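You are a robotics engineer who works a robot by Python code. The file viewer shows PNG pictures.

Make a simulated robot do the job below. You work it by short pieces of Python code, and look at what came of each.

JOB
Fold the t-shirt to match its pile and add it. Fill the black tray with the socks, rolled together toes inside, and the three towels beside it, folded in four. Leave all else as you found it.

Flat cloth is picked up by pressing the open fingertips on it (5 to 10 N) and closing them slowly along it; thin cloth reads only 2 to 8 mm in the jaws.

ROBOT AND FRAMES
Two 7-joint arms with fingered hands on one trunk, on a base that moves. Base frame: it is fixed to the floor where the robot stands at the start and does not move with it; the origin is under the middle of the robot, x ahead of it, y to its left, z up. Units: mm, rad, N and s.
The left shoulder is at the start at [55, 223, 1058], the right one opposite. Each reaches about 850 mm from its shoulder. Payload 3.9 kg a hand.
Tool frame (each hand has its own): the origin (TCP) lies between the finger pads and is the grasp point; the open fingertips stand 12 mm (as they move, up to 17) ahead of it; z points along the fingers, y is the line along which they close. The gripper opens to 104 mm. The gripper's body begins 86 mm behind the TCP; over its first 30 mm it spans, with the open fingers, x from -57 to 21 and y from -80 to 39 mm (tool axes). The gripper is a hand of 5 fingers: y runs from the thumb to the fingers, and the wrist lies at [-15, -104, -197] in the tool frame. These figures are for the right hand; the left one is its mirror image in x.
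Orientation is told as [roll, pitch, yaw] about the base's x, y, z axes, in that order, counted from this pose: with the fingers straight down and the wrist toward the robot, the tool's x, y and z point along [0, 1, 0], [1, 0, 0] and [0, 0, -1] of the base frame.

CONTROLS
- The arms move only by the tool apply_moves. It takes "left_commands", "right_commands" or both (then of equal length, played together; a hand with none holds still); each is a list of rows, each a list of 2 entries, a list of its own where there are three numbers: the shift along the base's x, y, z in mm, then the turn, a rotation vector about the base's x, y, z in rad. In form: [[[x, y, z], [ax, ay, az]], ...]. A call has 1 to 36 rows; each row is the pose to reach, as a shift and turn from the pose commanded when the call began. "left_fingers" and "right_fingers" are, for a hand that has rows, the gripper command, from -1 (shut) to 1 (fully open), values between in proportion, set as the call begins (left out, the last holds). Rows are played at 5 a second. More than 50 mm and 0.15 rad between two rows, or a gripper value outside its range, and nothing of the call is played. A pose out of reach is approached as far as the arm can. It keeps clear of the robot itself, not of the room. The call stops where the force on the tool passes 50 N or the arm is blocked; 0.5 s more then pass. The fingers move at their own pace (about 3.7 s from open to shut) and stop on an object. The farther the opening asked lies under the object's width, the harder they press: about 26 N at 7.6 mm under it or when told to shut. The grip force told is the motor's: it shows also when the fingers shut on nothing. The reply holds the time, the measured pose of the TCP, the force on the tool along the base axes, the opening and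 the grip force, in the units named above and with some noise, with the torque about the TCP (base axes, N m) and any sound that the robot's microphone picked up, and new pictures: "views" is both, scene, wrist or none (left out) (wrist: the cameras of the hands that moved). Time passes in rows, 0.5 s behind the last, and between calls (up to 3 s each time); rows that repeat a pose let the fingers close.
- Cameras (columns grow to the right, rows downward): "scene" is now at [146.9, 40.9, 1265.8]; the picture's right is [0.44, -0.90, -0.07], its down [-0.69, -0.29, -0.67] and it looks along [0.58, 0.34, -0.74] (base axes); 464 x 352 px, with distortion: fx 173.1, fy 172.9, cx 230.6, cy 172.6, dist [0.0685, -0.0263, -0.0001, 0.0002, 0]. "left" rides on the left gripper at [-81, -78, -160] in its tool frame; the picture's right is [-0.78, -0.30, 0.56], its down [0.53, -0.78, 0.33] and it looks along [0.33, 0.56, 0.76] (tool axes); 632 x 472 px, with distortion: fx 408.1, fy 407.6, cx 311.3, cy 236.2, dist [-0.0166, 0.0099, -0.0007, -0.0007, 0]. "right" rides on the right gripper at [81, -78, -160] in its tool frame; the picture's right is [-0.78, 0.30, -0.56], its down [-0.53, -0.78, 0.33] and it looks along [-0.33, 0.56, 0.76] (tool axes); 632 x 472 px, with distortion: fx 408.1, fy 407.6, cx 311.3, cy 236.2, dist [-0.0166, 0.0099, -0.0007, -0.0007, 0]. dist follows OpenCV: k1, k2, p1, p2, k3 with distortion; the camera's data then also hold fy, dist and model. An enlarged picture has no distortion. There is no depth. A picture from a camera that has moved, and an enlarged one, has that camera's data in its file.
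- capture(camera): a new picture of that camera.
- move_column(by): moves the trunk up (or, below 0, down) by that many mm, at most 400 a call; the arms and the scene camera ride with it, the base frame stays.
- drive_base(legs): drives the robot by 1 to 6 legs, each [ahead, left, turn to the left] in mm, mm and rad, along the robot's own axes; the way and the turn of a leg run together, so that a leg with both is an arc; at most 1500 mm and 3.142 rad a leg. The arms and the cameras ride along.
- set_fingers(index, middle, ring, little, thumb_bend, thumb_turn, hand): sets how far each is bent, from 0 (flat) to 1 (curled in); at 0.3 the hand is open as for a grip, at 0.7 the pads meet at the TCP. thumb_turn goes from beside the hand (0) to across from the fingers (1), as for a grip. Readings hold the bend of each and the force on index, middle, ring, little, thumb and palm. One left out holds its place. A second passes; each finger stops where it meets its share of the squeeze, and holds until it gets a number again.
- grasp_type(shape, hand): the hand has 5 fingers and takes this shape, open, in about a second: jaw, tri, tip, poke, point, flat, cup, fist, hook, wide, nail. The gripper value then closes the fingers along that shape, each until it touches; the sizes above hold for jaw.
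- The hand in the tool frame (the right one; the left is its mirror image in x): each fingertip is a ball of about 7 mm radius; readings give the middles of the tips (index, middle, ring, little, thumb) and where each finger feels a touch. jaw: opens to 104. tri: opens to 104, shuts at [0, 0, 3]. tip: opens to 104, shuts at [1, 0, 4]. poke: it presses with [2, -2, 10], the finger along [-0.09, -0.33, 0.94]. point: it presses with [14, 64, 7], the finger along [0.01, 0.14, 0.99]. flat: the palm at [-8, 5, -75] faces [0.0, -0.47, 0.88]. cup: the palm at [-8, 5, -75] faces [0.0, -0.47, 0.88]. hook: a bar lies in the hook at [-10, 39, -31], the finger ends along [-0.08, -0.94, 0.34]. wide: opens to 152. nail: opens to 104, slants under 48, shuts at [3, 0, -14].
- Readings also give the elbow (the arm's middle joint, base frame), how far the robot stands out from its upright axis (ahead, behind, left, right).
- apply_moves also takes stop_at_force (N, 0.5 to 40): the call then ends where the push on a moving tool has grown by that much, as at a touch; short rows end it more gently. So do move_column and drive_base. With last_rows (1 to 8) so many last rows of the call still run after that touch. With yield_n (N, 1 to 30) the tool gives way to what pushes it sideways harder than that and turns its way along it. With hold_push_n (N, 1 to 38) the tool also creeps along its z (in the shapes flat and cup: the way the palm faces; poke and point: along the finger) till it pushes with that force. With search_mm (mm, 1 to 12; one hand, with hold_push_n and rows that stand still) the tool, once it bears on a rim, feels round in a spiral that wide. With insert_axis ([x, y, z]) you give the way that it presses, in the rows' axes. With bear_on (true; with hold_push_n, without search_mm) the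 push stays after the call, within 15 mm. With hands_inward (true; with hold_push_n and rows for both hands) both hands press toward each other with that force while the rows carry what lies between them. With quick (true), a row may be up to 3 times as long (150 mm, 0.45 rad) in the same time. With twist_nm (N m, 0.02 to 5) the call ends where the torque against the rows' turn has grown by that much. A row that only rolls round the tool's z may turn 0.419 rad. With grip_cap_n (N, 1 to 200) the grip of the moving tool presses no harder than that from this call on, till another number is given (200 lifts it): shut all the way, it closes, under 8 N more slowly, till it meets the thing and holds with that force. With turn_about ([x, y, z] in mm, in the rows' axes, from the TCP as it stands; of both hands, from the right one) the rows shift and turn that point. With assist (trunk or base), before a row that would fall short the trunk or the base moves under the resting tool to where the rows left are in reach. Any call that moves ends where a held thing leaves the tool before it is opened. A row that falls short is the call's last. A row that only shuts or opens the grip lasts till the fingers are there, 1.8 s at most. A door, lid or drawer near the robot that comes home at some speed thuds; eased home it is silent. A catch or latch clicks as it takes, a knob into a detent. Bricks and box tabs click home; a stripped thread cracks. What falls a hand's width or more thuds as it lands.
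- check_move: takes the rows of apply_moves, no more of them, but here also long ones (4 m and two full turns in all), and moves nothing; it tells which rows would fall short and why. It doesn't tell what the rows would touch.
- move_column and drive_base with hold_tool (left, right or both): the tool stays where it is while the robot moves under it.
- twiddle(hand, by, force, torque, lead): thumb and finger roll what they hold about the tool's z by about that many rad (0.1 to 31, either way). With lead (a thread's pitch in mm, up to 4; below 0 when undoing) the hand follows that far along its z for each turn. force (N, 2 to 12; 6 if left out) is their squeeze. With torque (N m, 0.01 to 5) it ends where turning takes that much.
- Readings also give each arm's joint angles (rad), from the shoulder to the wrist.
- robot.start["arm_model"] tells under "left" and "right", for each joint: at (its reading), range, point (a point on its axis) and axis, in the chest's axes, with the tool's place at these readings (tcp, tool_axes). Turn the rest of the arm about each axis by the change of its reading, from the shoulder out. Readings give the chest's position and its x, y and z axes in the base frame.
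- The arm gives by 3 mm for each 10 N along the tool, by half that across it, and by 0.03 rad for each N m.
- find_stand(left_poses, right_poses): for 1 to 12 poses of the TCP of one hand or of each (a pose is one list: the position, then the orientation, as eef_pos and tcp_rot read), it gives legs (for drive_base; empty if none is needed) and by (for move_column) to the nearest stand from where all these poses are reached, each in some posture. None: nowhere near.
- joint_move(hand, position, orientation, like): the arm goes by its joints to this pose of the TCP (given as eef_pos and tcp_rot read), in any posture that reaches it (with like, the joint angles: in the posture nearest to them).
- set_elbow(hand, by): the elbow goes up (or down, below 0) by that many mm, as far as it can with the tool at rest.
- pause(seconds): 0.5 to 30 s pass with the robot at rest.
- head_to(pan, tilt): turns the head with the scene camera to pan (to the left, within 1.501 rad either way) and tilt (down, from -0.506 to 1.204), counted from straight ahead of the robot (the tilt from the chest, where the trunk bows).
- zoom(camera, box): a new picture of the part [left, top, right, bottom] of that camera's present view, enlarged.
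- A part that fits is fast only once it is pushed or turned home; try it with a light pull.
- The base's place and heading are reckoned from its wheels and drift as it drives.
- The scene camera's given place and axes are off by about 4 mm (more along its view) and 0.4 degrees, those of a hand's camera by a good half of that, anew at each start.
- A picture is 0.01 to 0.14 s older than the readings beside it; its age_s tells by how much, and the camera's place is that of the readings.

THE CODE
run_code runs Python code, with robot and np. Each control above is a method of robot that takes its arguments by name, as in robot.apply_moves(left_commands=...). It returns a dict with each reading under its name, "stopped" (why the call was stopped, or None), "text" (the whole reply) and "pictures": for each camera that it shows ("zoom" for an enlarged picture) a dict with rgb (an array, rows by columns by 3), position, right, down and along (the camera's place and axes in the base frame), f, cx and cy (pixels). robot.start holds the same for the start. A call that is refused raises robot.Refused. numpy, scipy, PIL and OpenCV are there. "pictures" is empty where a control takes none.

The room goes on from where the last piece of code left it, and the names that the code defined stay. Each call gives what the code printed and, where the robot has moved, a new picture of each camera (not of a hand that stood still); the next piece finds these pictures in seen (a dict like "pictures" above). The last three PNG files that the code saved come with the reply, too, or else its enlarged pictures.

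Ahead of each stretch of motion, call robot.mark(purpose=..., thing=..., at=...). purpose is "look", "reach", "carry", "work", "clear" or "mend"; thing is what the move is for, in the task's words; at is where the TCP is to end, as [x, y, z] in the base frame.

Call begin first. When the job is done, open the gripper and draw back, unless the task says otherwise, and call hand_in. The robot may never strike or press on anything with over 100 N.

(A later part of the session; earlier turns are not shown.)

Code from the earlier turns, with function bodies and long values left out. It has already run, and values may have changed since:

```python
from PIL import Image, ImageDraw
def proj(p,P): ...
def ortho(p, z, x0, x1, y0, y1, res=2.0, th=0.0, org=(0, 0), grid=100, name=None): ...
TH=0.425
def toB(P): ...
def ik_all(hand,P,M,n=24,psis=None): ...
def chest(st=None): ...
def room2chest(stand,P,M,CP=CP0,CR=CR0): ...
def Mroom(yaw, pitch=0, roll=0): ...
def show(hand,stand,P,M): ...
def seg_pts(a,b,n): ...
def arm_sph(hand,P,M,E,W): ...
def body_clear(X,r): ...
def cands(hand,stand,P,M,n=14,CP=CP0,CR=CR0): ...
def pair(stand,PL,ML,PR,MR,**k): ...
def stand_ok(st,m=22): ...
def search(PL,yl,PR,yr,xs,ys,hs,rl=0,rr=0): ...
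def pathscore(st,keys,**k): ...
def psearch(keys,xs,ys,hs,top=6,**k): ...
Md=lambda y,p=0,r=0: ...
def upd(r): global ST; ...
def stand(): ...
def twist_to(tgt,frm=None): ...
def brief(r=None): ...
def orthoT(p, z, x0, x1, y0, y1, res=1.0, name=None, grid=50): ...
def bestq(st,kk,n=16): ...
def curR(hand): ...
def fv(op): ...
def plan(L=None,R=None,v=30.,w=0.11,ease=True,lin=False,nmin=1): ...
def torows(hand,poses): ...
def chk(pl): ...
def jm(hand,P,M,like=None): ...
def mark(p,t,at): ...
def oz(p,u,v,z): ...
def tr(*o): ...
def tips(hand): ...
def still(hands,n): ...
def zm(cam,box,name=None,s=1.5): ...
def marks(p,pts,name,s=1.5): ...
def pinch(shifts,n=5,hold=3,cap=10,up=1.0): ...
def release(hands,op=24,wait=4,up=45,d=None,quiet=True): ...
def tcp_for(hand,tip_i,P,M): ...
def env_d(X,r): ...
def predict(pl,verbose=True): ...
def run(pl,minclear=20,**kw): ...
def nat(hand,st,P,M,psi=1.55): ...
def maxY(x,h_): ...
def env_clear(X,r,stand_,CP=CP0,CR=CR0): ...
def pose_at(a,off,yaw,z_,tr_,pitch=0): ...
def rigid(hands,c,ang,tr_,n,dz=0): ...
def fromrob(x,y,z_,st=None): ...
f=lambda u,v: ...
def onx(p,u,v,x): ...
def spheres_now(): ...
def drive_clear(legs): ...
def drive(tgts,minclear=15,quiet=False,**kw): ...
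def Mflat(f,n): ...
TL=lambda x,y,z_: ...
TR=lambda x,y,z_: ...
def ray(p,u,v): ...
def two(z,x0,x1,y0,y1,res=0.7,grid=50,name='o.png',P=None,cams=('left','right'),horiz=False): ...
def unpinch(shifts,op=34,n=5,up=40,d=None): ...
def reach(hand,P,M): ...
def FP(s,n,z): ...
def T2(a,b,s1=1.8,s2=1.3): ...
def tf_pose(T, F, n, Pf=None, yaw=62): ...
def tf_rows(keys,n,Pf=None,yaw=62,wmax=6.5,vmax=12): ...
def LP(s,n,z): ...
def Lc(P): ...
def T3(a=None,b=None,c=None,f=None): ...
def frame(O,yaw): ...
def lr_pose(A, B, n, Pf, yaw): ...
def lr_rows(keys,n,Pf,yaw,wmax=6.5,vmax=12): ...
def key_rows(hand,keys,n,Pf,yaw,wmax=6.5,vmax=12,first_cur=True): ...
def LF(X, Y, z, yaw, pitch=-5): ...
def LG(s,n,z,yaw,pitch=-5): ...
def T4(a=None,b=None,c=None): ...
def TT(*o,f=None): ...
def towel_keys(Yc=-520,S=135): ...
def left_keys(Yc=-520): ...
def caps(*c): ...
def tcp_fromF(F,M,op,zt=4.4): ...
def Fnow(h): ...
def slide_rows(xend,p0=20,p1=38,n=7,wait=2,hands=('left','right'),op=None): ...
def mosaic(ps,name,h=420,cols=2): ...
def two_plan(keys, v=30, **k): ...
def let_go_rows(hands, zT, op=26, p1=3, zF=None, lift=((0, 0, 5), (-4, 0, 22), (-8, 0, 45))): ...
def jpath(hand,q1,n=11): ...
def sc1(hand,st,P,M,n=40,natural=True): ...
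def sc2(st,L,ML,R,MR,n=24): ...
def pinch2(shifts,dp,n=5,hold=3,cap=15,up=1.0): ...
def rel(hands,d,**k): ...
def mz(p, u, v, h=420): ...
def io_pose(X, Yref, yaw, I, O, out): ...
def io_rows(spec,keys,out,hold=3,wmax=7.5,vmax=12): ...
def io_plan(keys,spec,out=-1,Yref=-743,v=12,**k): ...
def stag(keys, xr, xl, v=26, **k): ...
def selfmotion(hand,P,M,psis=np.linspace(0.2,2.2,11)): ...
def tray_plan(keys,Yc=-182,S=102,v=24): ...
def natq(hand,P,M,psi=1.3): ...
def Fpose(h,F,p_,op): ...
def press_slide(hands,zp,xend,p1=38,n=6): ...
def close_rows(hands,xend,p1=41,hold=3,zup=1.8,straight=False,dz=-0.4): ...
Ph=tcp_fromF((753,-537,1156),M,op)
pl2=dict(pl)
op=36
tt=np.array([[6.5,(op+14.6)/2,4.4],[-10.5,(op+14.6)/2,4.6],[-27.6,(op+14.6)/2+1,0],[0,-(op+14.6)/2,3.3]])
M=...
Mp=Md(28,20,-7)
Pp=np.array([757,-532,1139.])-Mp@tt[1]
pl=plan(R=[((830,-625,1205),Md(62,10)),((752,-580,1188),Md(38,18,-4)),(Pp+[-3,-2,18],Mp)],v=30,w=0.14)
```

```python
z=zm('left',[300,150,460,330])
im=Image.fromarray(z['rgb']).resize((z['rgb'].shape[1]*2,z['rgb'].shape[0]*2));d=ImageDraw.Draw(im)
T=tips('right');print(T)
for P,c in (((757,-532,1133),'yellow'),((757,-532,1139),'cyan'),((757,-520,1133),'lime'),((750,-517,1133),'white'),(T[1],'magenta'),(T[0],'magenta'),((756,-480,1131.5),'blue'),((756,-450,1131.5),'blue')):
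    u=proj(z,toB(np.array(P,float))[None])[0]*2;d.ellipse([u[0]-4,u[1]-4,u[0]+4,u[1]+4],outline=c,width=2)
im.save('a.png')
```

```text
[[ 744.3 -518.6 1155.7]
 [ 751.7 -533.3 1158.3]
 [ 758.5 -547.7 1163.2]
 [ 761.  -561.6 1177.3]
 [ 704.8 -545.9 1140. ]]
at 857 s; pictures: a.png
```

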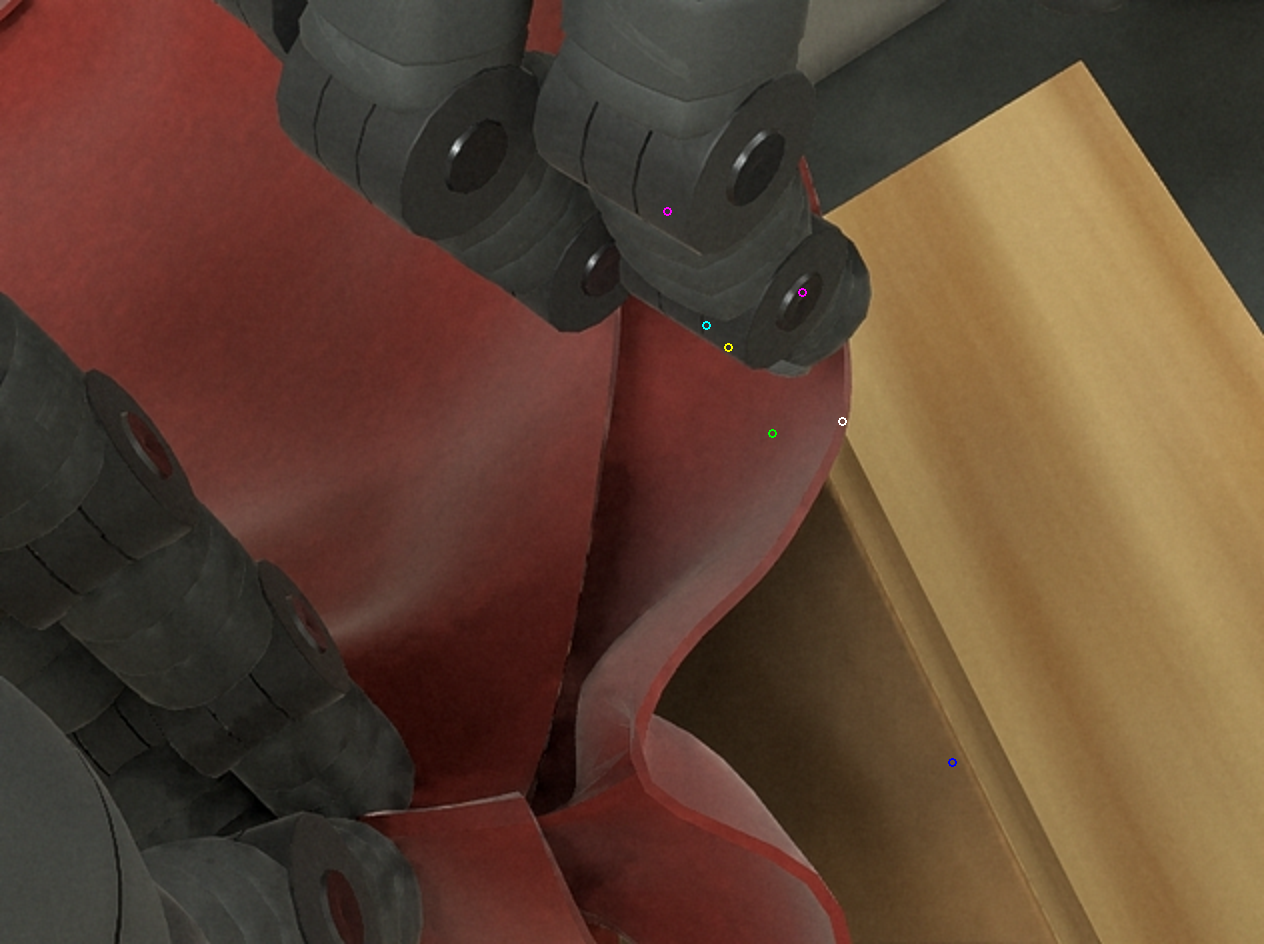

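```python
p,M=curR('right');T=tips('right');dd=np.array([759,-530,1137.5])-T[1]
mark('work','red towel',p+dd)
pl={'right':[(p+dd*np.array([1,1,f]),M) for f in (.4,.75,.92,1,1,1)]}
r=run(pl,force=True);print(tips('right'))
ps=caps('left');zm('left',[280,130,500,400],'a.png',1.3)
```

```text
["right joints allow a turn about the tool's z of: [1.92, -3.84]", 'stops so far: 2, the hardest at 82 N']
L [ 802.6 -486.  1172.6] ypr [-88.   1.  -0.] F [ 0.3  0.1 -0.1] open 0.0 grip 20.1 ff [0.0, 0.1, 0.0, 0.0, 0.0, 0.1] q [ 1.63  0.03 -1.32  0.9   1.88 -1.28 -0.69] elb [ 605. -164. 1303.]
R [ 732.4 -531.9 1132.6] ypr [28. 20. -7.] F [ 0.1 -0.4  3.9] open 37.4 grip 0.0 ff [1.4, 0.1, 0.0, 0.0, 0.0, 0.0] q [ 1.73  1.05 -1.74  2.28  0.7  -0.92  1.05] elb [ 455. -876. 1305.]
stand 266 -377 0.2 chest z 1278.8 t 858.0
[[ 752.9 -513.5 1137.5]
 [ 759.  -529.9 1139.1]
 [ 765.8 -544.3 1144. ]
 [ 768.3 -558.2 1158.1]
 [ 712.2 -542.6 1120.6]]
at 860 s; pictures: scene, right, a.png
```

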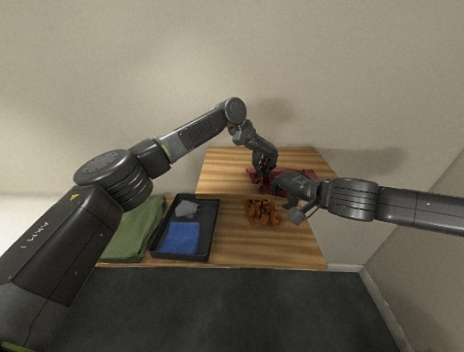

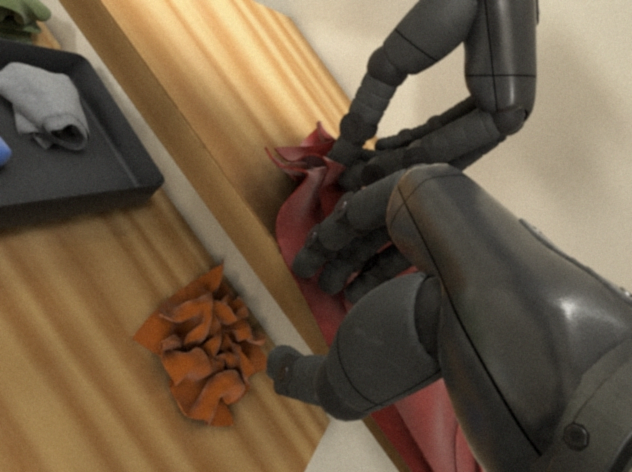

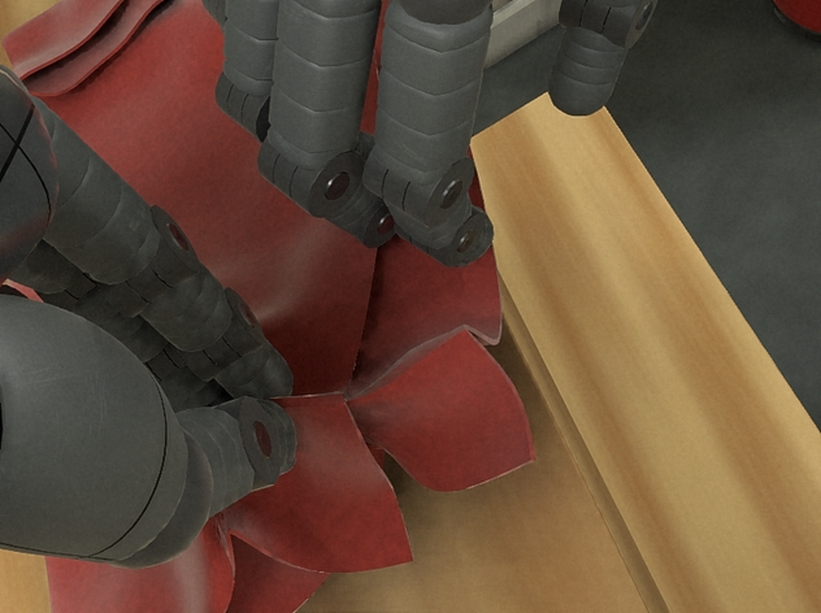

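```python
pR,MR=curR('right');pL,ML=curR('left')
PRp=pR+[0.5,0,-3.0]
pl={'right':[(PRp,MR)]*8,'left':[(pL,ML)]*2+[(pL+np.array([7,8,15.])*(i+1)/6,ML) for i in range(6)]}
r=run(pl,force=True,grip_cap_n=4,lf=0);print(tips('right'))
ps=caps('left','right','scene');zm('left',[280,130,500,400],'a.png',1.3);zm('right',[230,80,400,300],'b.png',1.3)
```

```text
["left joints allow a turn about the tool's z of: [0.349, -2.443]", "right joints allow a turn about the tool's z of: [1.92, -0.524]", 'stops so far: 2, the hardest at 82 N']
L [ 810.5 -477.  1187.3] ypr [-88.   1.  -0.] F [ 0.3 -0.3  0. ] open 0.0 grip 4.0 ff [0.0, 0.0, 0.0, 0.0, 0.1, 0.0] q [ 1.65  0.02 -1.3   0.84  1.89 -1.32 -0.73] elb [ 605. -167. 1310.]
R [ 733.7 -532.  1132.8] ypr [28. 21. -7.] F [ 0.1 -0.   8.4] open 37.4 grip 0.1 ff [4.9, 0.0, 0.1, 0.0, 0.1, 0.0] q [ 1.73  1.05 -1.74  2.27  0.69 -0.92  1.06] elb [ 455. -877. 1304.]
stand 266 -377 0.2 chest z 1278.8 t 865.2
[[ 753.8 -514.3 1137.3]
 [ 760.2 -530.  1139.5]
 [ 767.  -544.5 1144.3]
 [ 769.4 -558.5 1158.5]
 [ 713.6 -542.7 1120.6]]
at 865 s; pictures: scene, left, a.png, b.png
```

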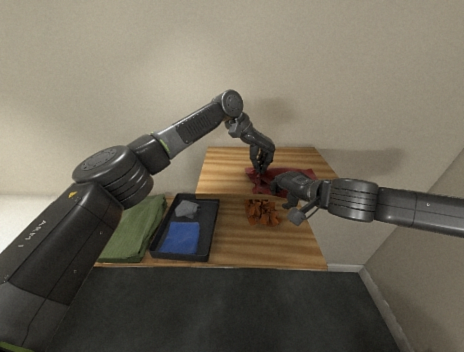

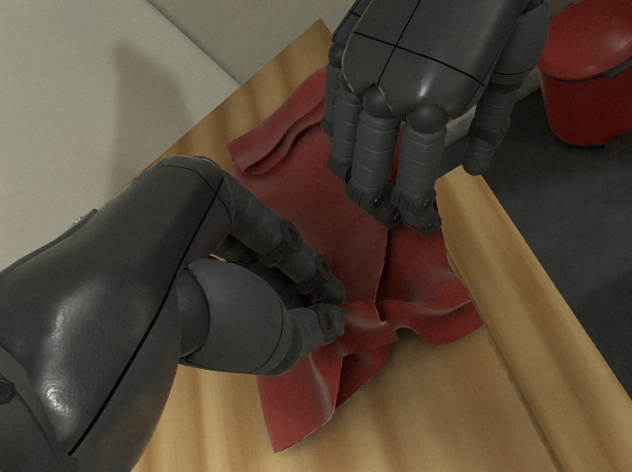

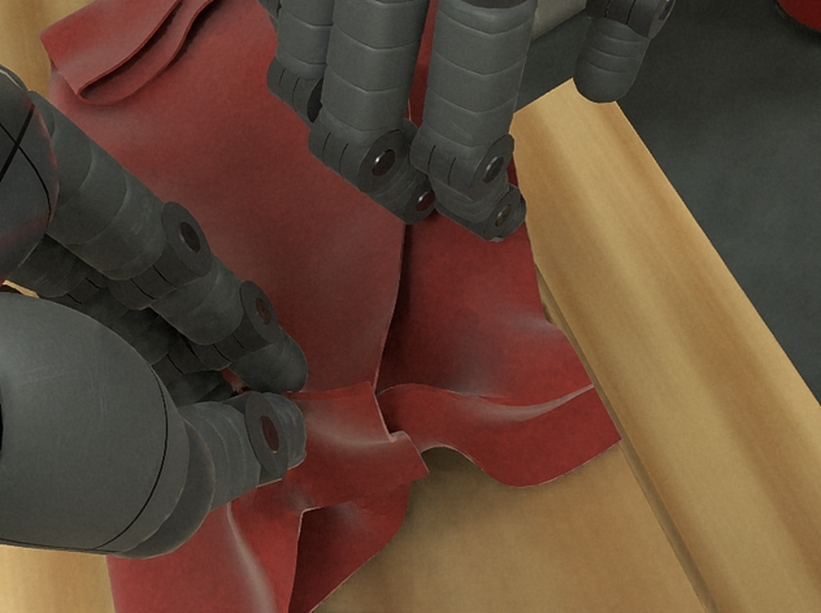

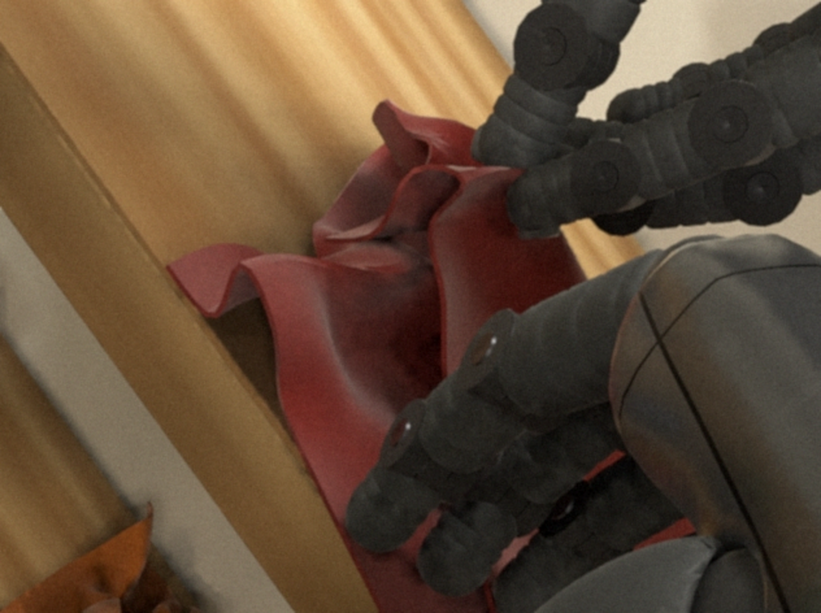

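```python
L_,R_,S_=ps
za=robot.zoom(camera='left',box=[280,130,500,400])['pictures']['zoom'];zb=robot.zoom(camera='right',box=[230,80,400,300])['pictures']['zoom']
print('low corner',tr((za,621/1.3,438/1.3),(zb,168/1.3,269/1.3)))
print('top corner?',tr((za,428/1.3,472/1.3),(zb,314/1.3,238/1.3)))
print('crease corner',oz(L_,275,452,1138),tr((L_,275,452),(zb,383/1.3,102/1.3)))
zm('scene',[235,140,335,215],'b.png',2)
a=ortho(L_,1134,700,960,-760,-380,res=0.6,th=TH,grid=20,name='a.png')
```

```text
low corner (array([ 754.7, -454.3, 1129.4]), [0.0, 0.0])
top corner? (array([ 795.1, -461.7, 1138.8]), [1.7, 1.7])
crease corner [ 891.  -435.5 1138. ] (array([ 886.4, -430.9, 1139.7]), [4.8, 4.8])
at 865 s; pictures: b.png, a.png
```

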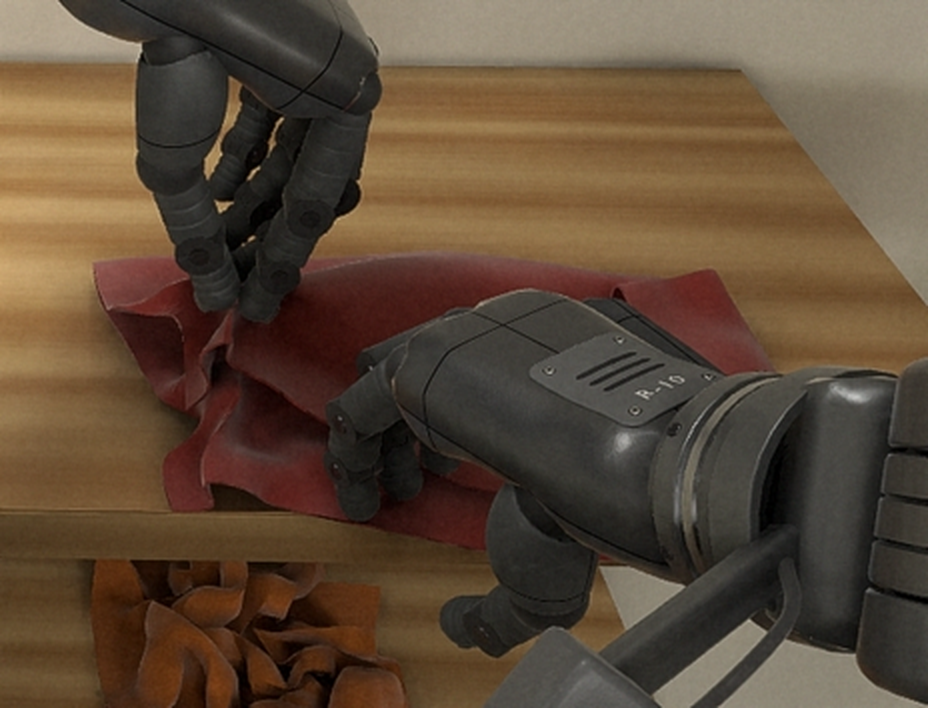

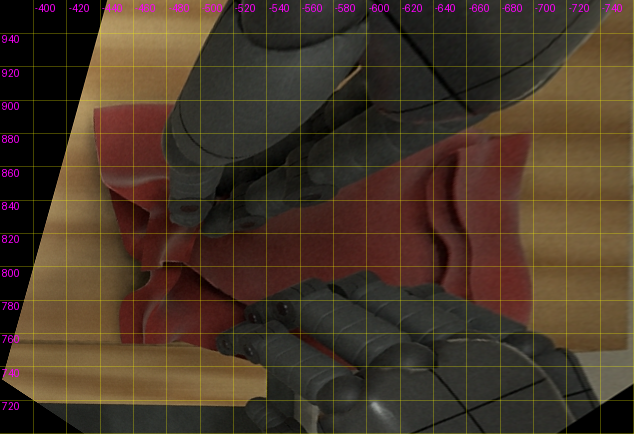

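```python
print('ridge apex at edge',tr((za,372/1.3,383/1.3),(zb,456/1.3,170/1.3)))
print('2nd hump',tr((za,402/1.3,433/1.3),(zb,415/1.3,170/1.3)))
print(tips('left'))
z1=zm('left',[300,260,420,380],'a.png',1.5);z2=zm('right',[280,100,370,190],'b.png',1.5);z3=zm('scene',[240,158,280,198],'c.png',1.5)
```

```text
ridge apex at edge (array([ 787.2, -471.6, 1175.5]), [1.6, 1.6])
2nd hump (array([ 788.9, -464.4, 1167.2]), [0.4, 0.4])
[[ 804.8 -483.1 1182.6]
 [ 822.  -478.5 1183.2]
 [ 837.6 -475.3 1187. ]
 [ 854.2 -477.2 1199. ]
 [ 810.2 -471.1 1183.9]]
at 865 s; pictures: a.png, b.png, c.png
```

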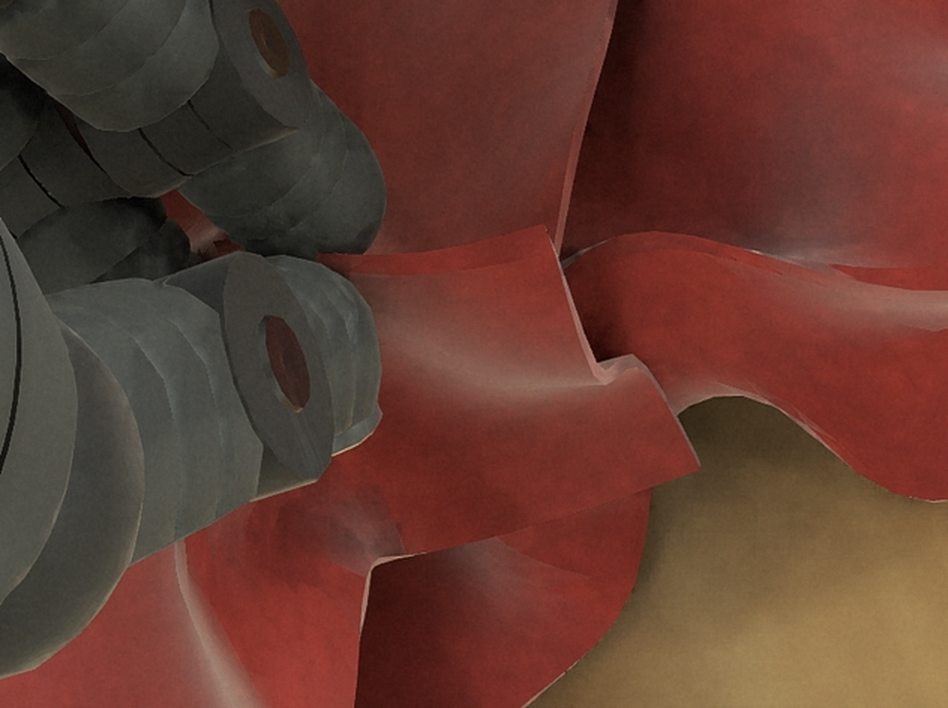

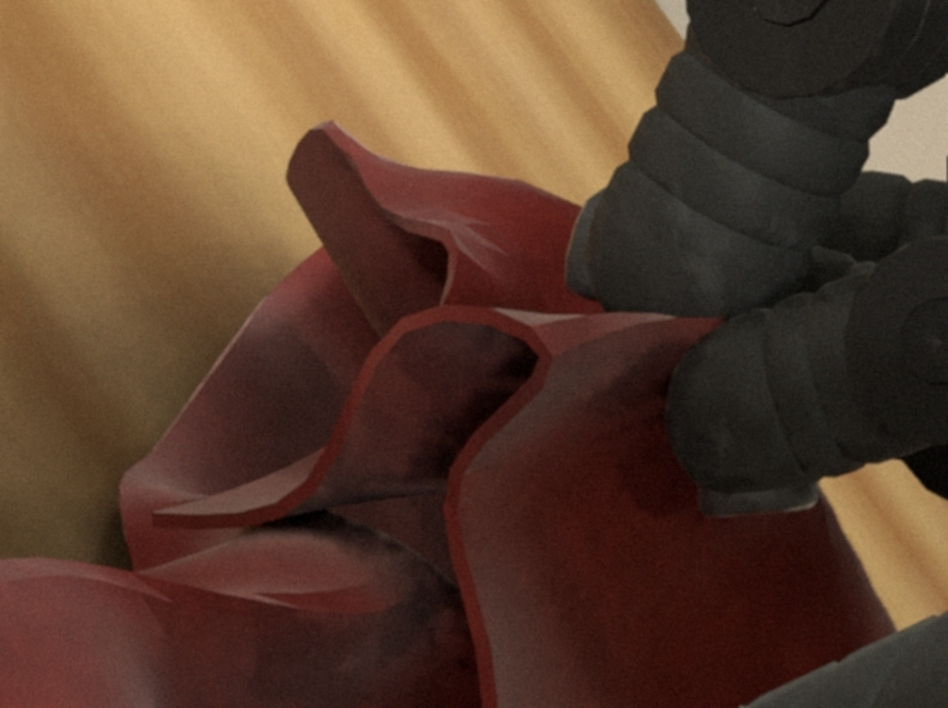

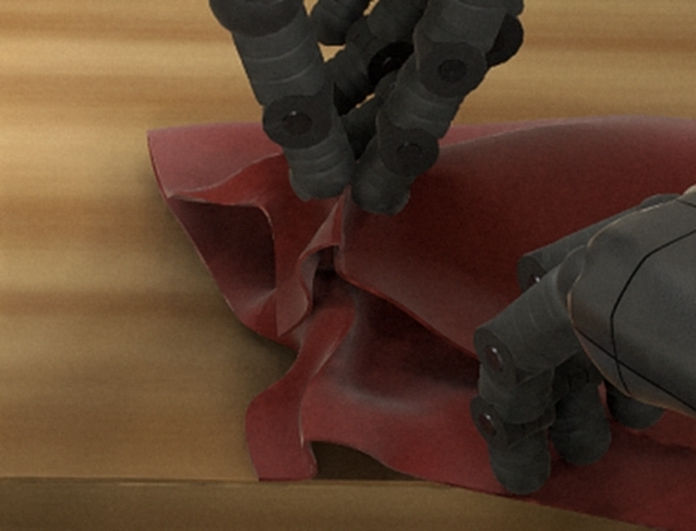

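```python
pR,MR=curR('right');pL,ML=curR('left')
pl=plan(L=[(pL+[-1,1,0],ML),((800,-470,1184),ML),((776,-468,1172),ML),((771,-478,1156),ML),((771,-487,1148),ML)],
        R=[(pR+[-4,-6,22],MR),((755,-590,1188),Md(42,16,-3)),((825,-600,1205),Md(66,9)),((862,-565,1203),Md(80,5)),((872,-540,1200),Md(85,3))],v=26,w=0.13)
print(chk(pl),len(pl['left']));predict(pl)
mark('work','red towel',(771,-487,1148))
r=run(pl,lf=0,rf=30,grip_cap_n=13)
ps=caps('left','right','scene');zm('left',[260,180,480,430],'a.png',1.3);zm('scene',[235,140,335,215],'b.png',2)
```

```text
['every row is in reach'] 12
pred left {} elbow end [ 607. -139. 1285.] q [ 1.57  0.12 -1.35  1.13  1.83 -1.2  -0.57]
pred right {} elbow end [ 584. -712. 1338.] q [ 1.77  0.39 -1.6   0.65  2.29 -1.49 -1.2 ]
["left joints allow a turn about the tool's z of: [0.698, -2.618]", "right joints allow a turn about the tool's z of: [3.142, -0.175]", 'stops so far: 2, the hardest at 82 N']
L [ 771.5 -487.  1147.7] ypr [-88.   1.  -0.] F [0.4 0.5 1. ] open 0.0 grip 13.4 ff [0.0, 0.0, 0.0, 0.0, 0.0, 0.0] q [ 1.58  0.12 -1.36  1.14  1.83 -1.19 -0.56] elb [ 606. -136. 1288.]
R [ 871.6 -540.4 1194.9] ypr [85.  2.  0.] F [-0.3 -0.2 -0.1] open 30.0 grip 0.2 ff [0.1, 0.1, 0.0, 0.1, 0.1, 0.0] q [ 1.75  0.41 -1.56  0.68  2.25 -1.49 -1.18] elb [ 582. -713. 1336.]
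stand 266 -377 0.2 chest z 1279.4 t 868.3
at 868 s; pictures: scene, right, left, a.png, b.png
```

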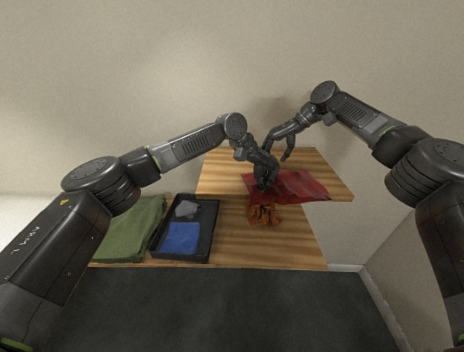

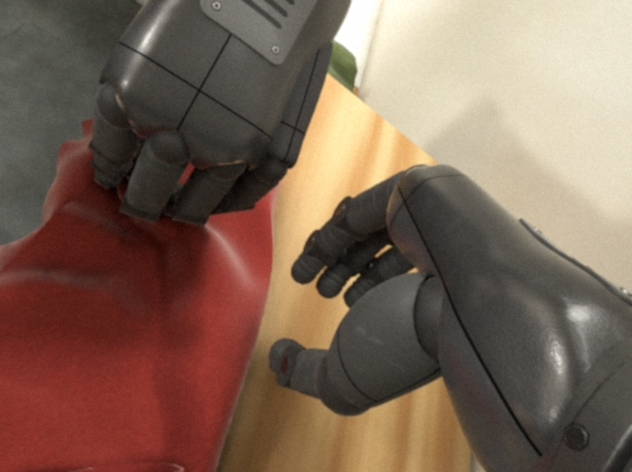

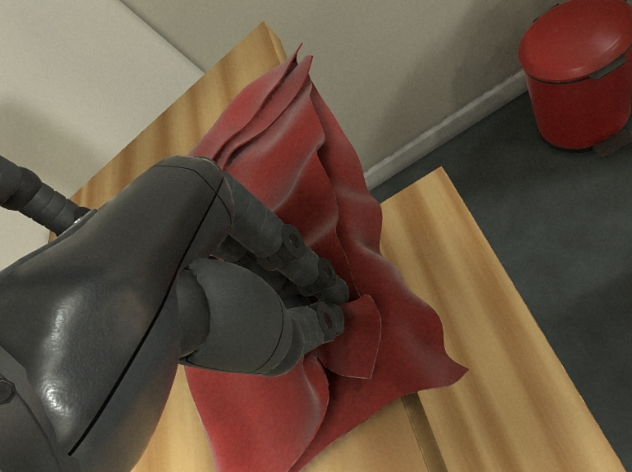

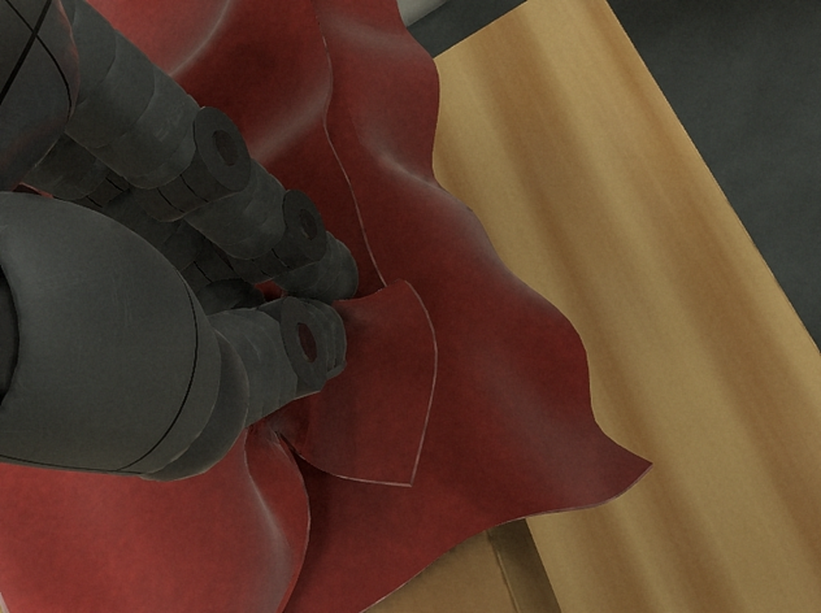

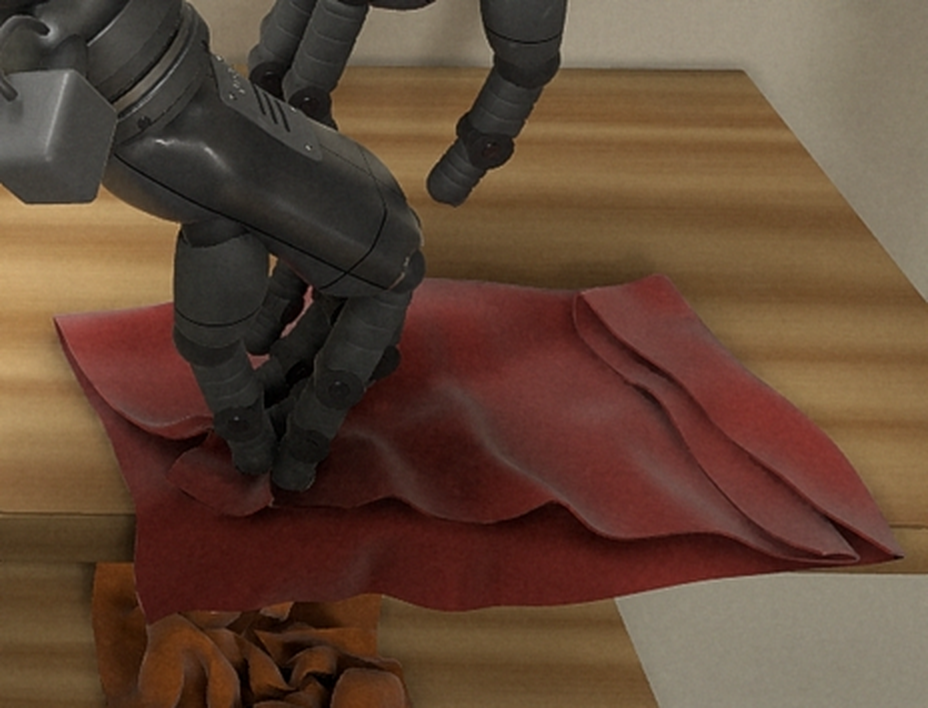

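```python
L_,R_,S_=ps
za=robot.zoom(camera='left',box=[260,180,480,430])['pictures']['zoom'];zs=robot.zoom(camera='scene',box=[235,140,335,215])['pictures']['zoom']
print(za['rgb'].shape,zs['rgb'].shape)
print('low corner',tr((za,652/1.3,463/1.3),(zs,147/2,622/2)),tr((za,652/1.3,463/1.3),(R_,84,121)))
print('top corner',tr((za,412/1.3,485/1.3),(zs,172/2,478/2)))
print('crease corner',oz(zs,55/2,318/2,1135))
a=ortho(L_,1135,690,950,-740,-360,res=0.6,th=TH,grid=20);b=ortho(R_,1135,690,950,-740,-360,res=0.6,th=TH,grid=20);c=ortho(zs,1135,690,950,-740,-360,res=0.6,th=TH,grid=20)
Image.fromarray(np.vstack([np.hstack([a,b]),np.hstack([c,c*0])])).save('a.png')
```

```text
(472, 632, 3) (354, 464, 3)
low corner (array([ 727.7, -441.7, 1111.4]), [1.4, 1.4]) (array([ 731.4, -443.8, 1103. ]), [2.1, 2.1])
top corner (array([ 759.1, -448.8, 1145.7]), [0.4, 0.4])
crease corner [ 864.1 -415.8 1135. ]
at 868 s; pictures: a.png
```

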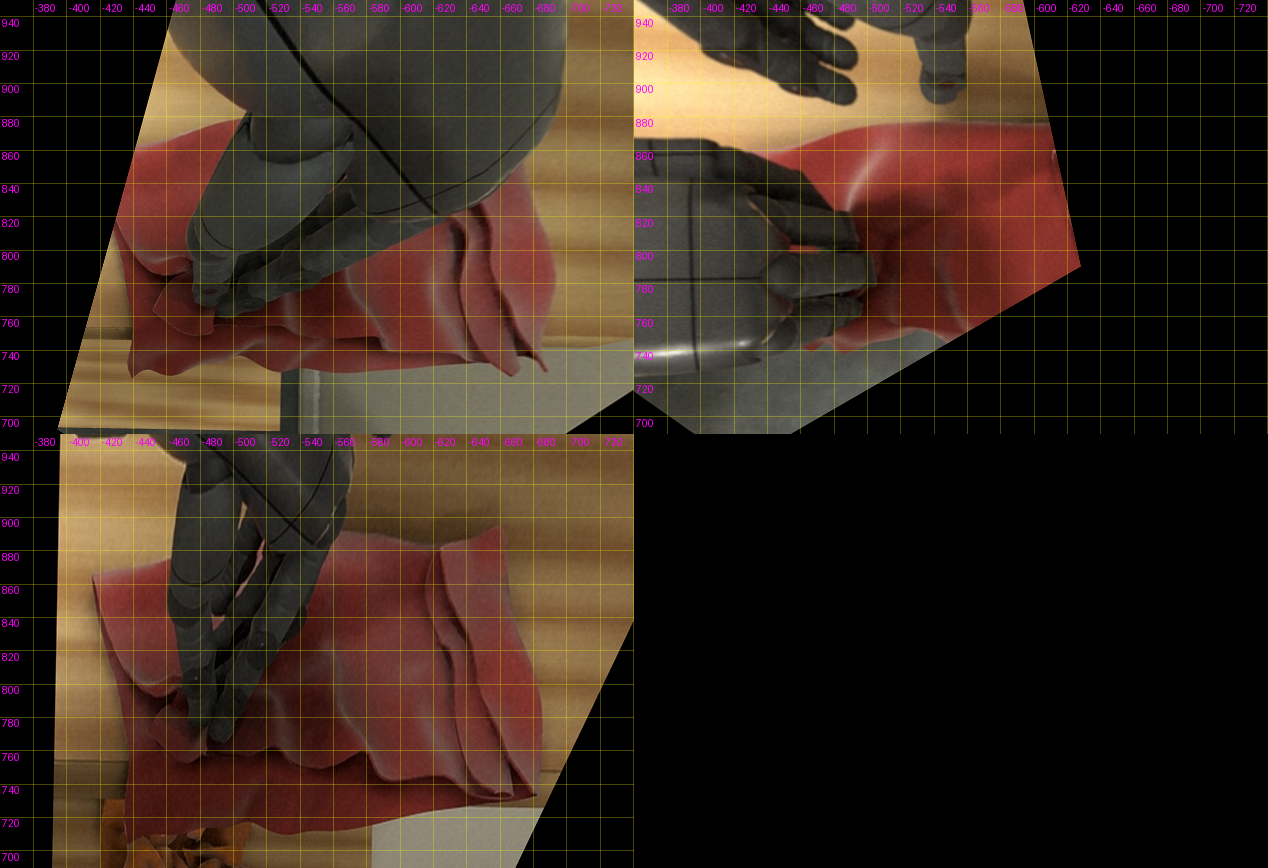

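```python
pL,ML=curR('left')
ML2=Md(-88,1,15)
pl=plan(L=[(pL+[-1,0,2],Md(-88,1,10)),(pL+[-2,0,4],ML2),(pL+[-2,0,4],ML2)],R=[((862,-490,1188),Md(90,3)),((850,-456,1166),Md(93,3)),((848,-452,1150),Md(93,3))],v=22)
print(chk(pl));predict(pl)
mark('mend','red towel',(848,-452,1145))
r=run(pl,rf=28)
ps=caps('left','right','scene');zm('right',[180,170,400,420],'a.png',1.3);zm('scene',[235,140,335,215],'b.png',2);print(tips('right'))
```

```text
['every row is in reach']
pred left {} elbow end [ 605. -108. 1299.] q [ 1.62  0.21 -1.44  1.42  1.6  -1.01 -0.41]
pred right {} elbow end [ 596. -693. 1311.] q [ 1.68  0.33 -1.56  0.83  2.25 -1.37 -1.16]
["left joints allow a turn about the tool's z of: [1.222, -2.793]", "right joints allow a turn about the tool's z of: [1.396, -0.349]", 'stops so far: 2, the hardest at 82 N']
L [ 768.9 -486.8 1151.9] ypr [-88.   1.  15.] F [0.7 0.2 0.5] open 0.0 grip 12.7 ff [0.0, 0.0, 0.0, 0.1, 0.1, 0.0] q [ 1.63  0.21 -1.45  1.42  1.61 -1.01 -0.41] elb [ 602. -107. 1302.]
R [ 847.9 -451.  1149.8] ypr [93.  3. -0.] F [-0.1 -0.   0. ] open 30.0 grip 0.2 ff [0.0, 0.1, 0.0, 0.0, 0.0, 0.1] q [ 1.68  0.34 -1.57  0.84  2.25 -1.36 -1.16] elb [ 592. -691. 1314.]
stand 266 -377 0.2 chest z 1279.4 t 870.7
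[[ 841.2 -429.4 1146.3]
 [ 857.8 -429.7 1147.1]
 [ 873.8 -428.4 1150.8]
 [ 889.9 -425.2 1163.5]
 [ 849.1 -473.  1145.7]]
at 871 s; pictures: scene, right, left, a.png, b.png
```

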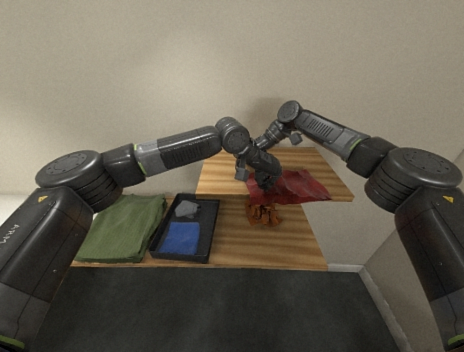

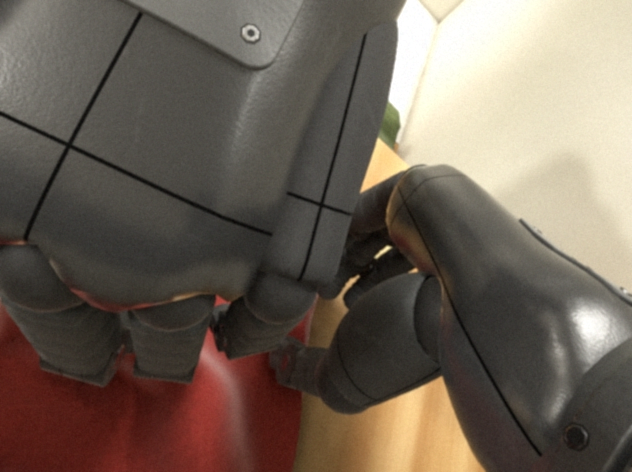

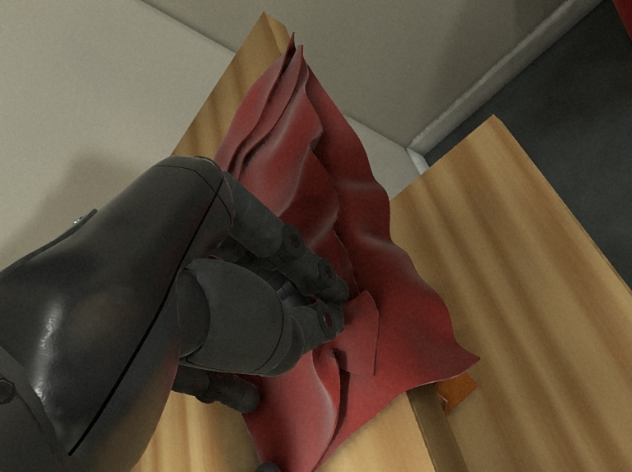

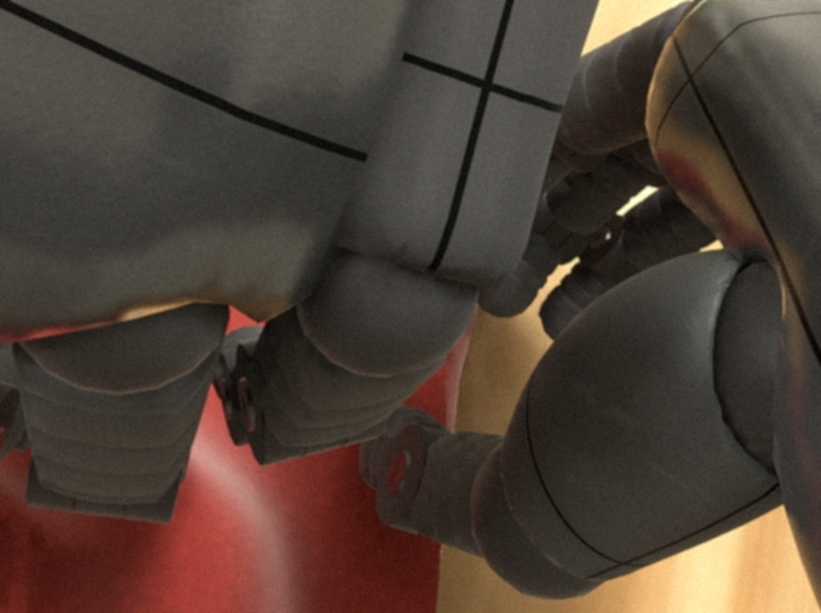

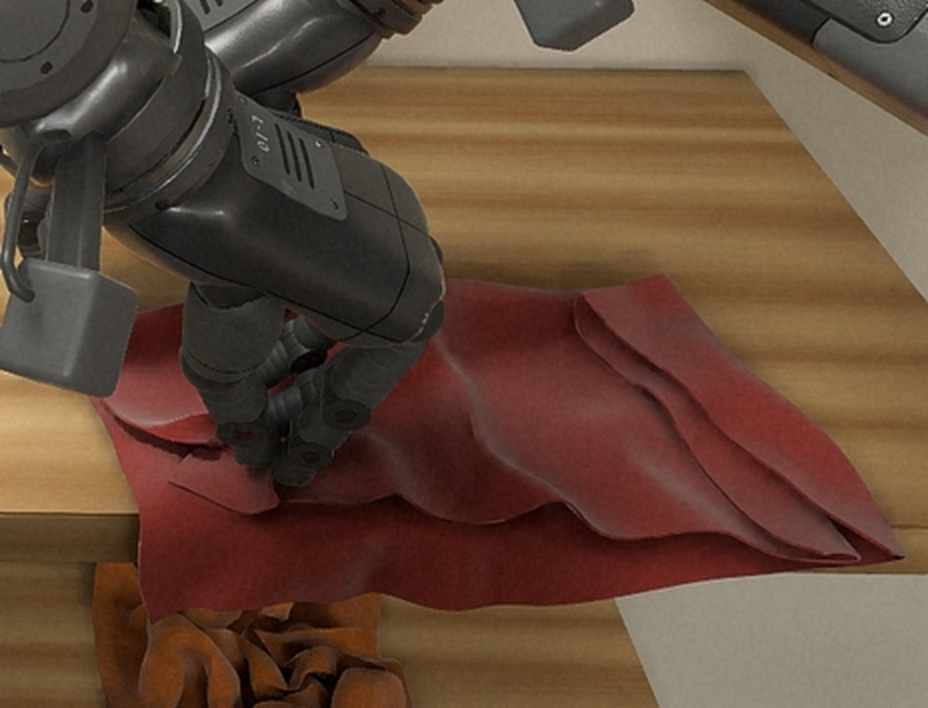

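```python
run(plan(R=[((845,-453,1147.5),Md(93,2.5))],v=6,ease=False),quiet=True,force=True)
r=run(still(['right'],4),hold_push_n=4.5,force=True);print(tips('right'))
r=pinch2({'right':0},{'right':0.},n=5,hold=3,cap=15)
print(tips('right'))
ps=caps('left','right','scene');zm('right',[180,170,400,420],'a.png',1.3);zm('left',[150,300,400,472],'b.png',1.3)
```

```text
["right joints allow a turn about the tool's z of: [1.396, -0.349]", 'stops so far: 2, the hardest at 82 N']
L [ 768.6 -487.  1152. ] ypr [-88.   1.  15.] F [0.7 0.2 0.5] open 0.0 grip 13.2 ff [0.1, 0.1, 0.0, 0.0, 0.0, 0.0] q [ 1.63  0.21 -1.45  1.42  1.61 -1.01 -0.41] elb [ 602. -107. 1302.]
R [ 845.3 -453.6 1142.5] ypr [93.  2. -0.] F [-0.  -1.   2.8] open 28.1 grip 5.3 ff [0.1, 0.0, 0.1, 0.1, 0.1, 0.1] q [ 1.67  0.35 -1.57  0.86  2.24 -1.35 -1.16] elb [ 591. -695. 1311.]
stand 266 -377 0.2 chest z 1279.4 t 872.9
[[ 837.8 -434.1 1140.2]
 [ 855.3 -432.8 1139.7]
 [ 871.2 -435.  1142.3]
 [ 887.  -432.5 1154.6]
 [ 846.6 -469.9 1140. ]]
["right joints allow a turn about the tool's z of: [1.396, -0.349]", 'stops so far: 2, the hardest at 82 N']
L [ 768.5 -486.9 1152. ] ypr [-88.   1.  15.] F [0.5 0.3 0.5] open 0.0 grip 12.8 ff [0.1, 0.0, 0.1, 0.0, 0.1, 0.0] q [ 1.63  0.21 -1.45  1.42  1.61 -1.01 -0.41] elb [ 602. -107. 1302.]
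R [ 845.2 -452.6 1142.5] ypr [93.  3. -0.] F [-0.  -0.1  3.4] open 8.1 grip 14.8 ff [0.0, 0.0, 0.0, 0.0, 0.0, 0.0] q [ 1.67  0.35 -1.57  0.86  2.24 -1.35 -1.16] elb [ 591. -695. 1310.]
stand 266 -377 0.2 chest z 1279.4 t 875.2
[[ 838.7 -443.4 1139.9]
 [ 855.8 -440.9 1139. ]
 [ 872.5 -444.1 1143.3]
 [ 886.6 -443.  1154.4]
 [ 844.2 -456.8 1142.3]]
at 875 s; pictures: scene, right, a.png, b.png
```

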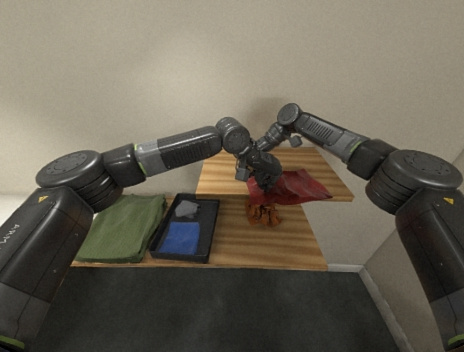

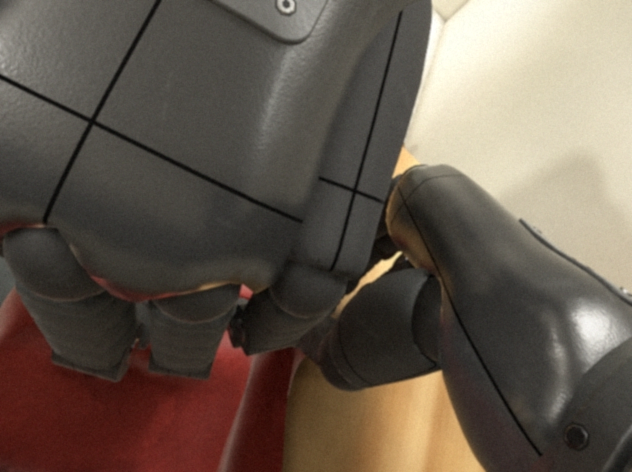

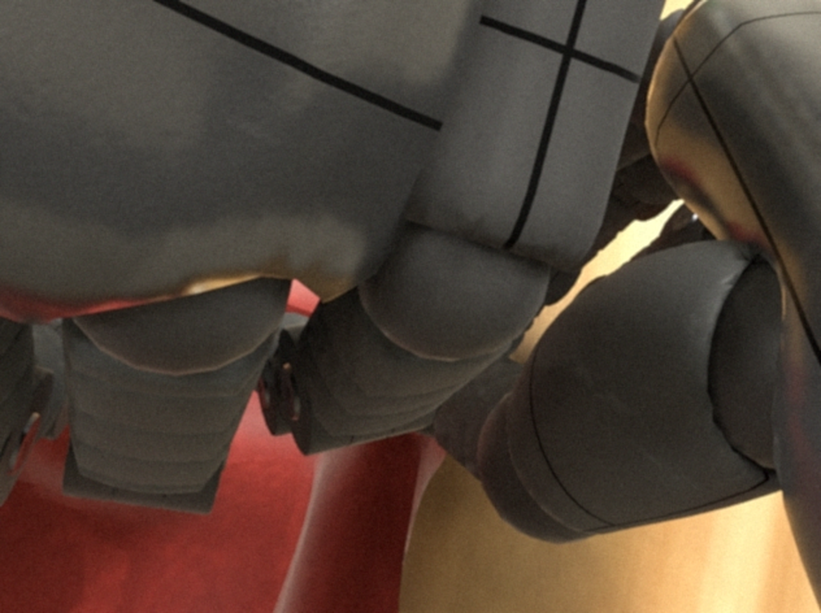

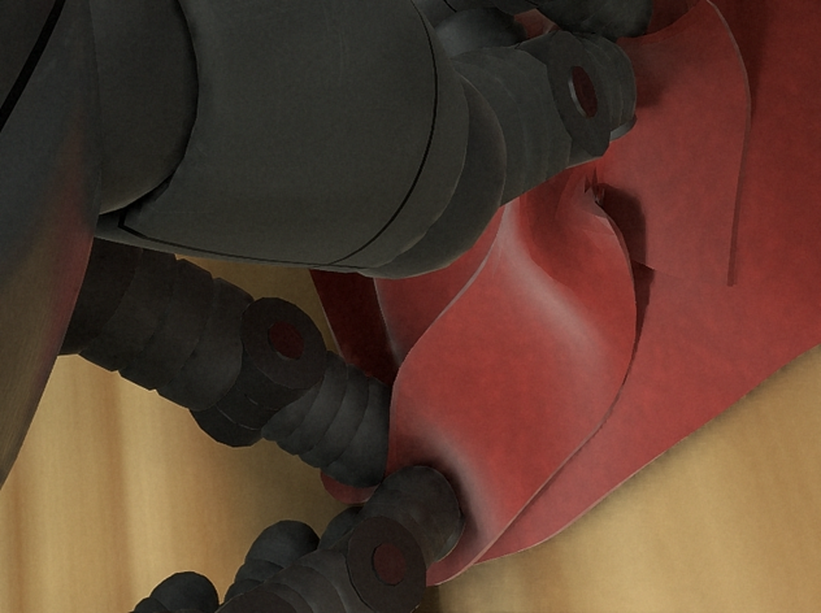

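```python
pL,ML=curR('left');pR,MR=curR('right')
mark('mend','red towel',pR+[42,0,16])
pl=plan(L=[(pL+[3,0,6],ML),(pL+[16,0,14],ML),(pL+[33,0,16],ML)],R=[(pR+[4,0,7],MR),(pR+[22,0,14],MR),(pR+[42,0,16],MR)],v=10)
r=run(pl)
ps=caps('left','right','scene');zm('left',[200,200,480,472],'a.png',1.3);zm('scene',[235,140,335,215],'b.png',2)
```

```text
["left joints allow a turn about the tool's z of: [0.873, -1.745]", "right joints allow a turn about the tool's z of: [0.0, 0.0]", 'stops so far: 2, the hardest at 82 N']
L [ 801.8 -487.6 1168. ] ypr [-88.   1.  15.] F [0.7 0.3 0.2] open 0.0 grip 13.2 ff [0.0, 0.0, 0.0, 0.1, 0.0, 0.1] q [ 1.64  0.15 -1.4   1.24  1.66 -1.06 -0.54] elb [ 604. -126. 1305.]
R [ 886.7 -452.5 1157.8] ypr [93.  2. -0.] F [-0.7 -0.3 -0.1] open 3.3 grip 14.6 ff [0.0, 0.0, 0.0, 0.0, 0.1, 0.0] q [ 1.69 -0.   -1.54  0.12  2.24 -1.62 -1.45] elb [ 603. -581. 1317.]
stand 266 -377 0.2 chest z 1278.3 t 877.3
at 877 s; pictures: scene, right, left, a.png, b.png
```

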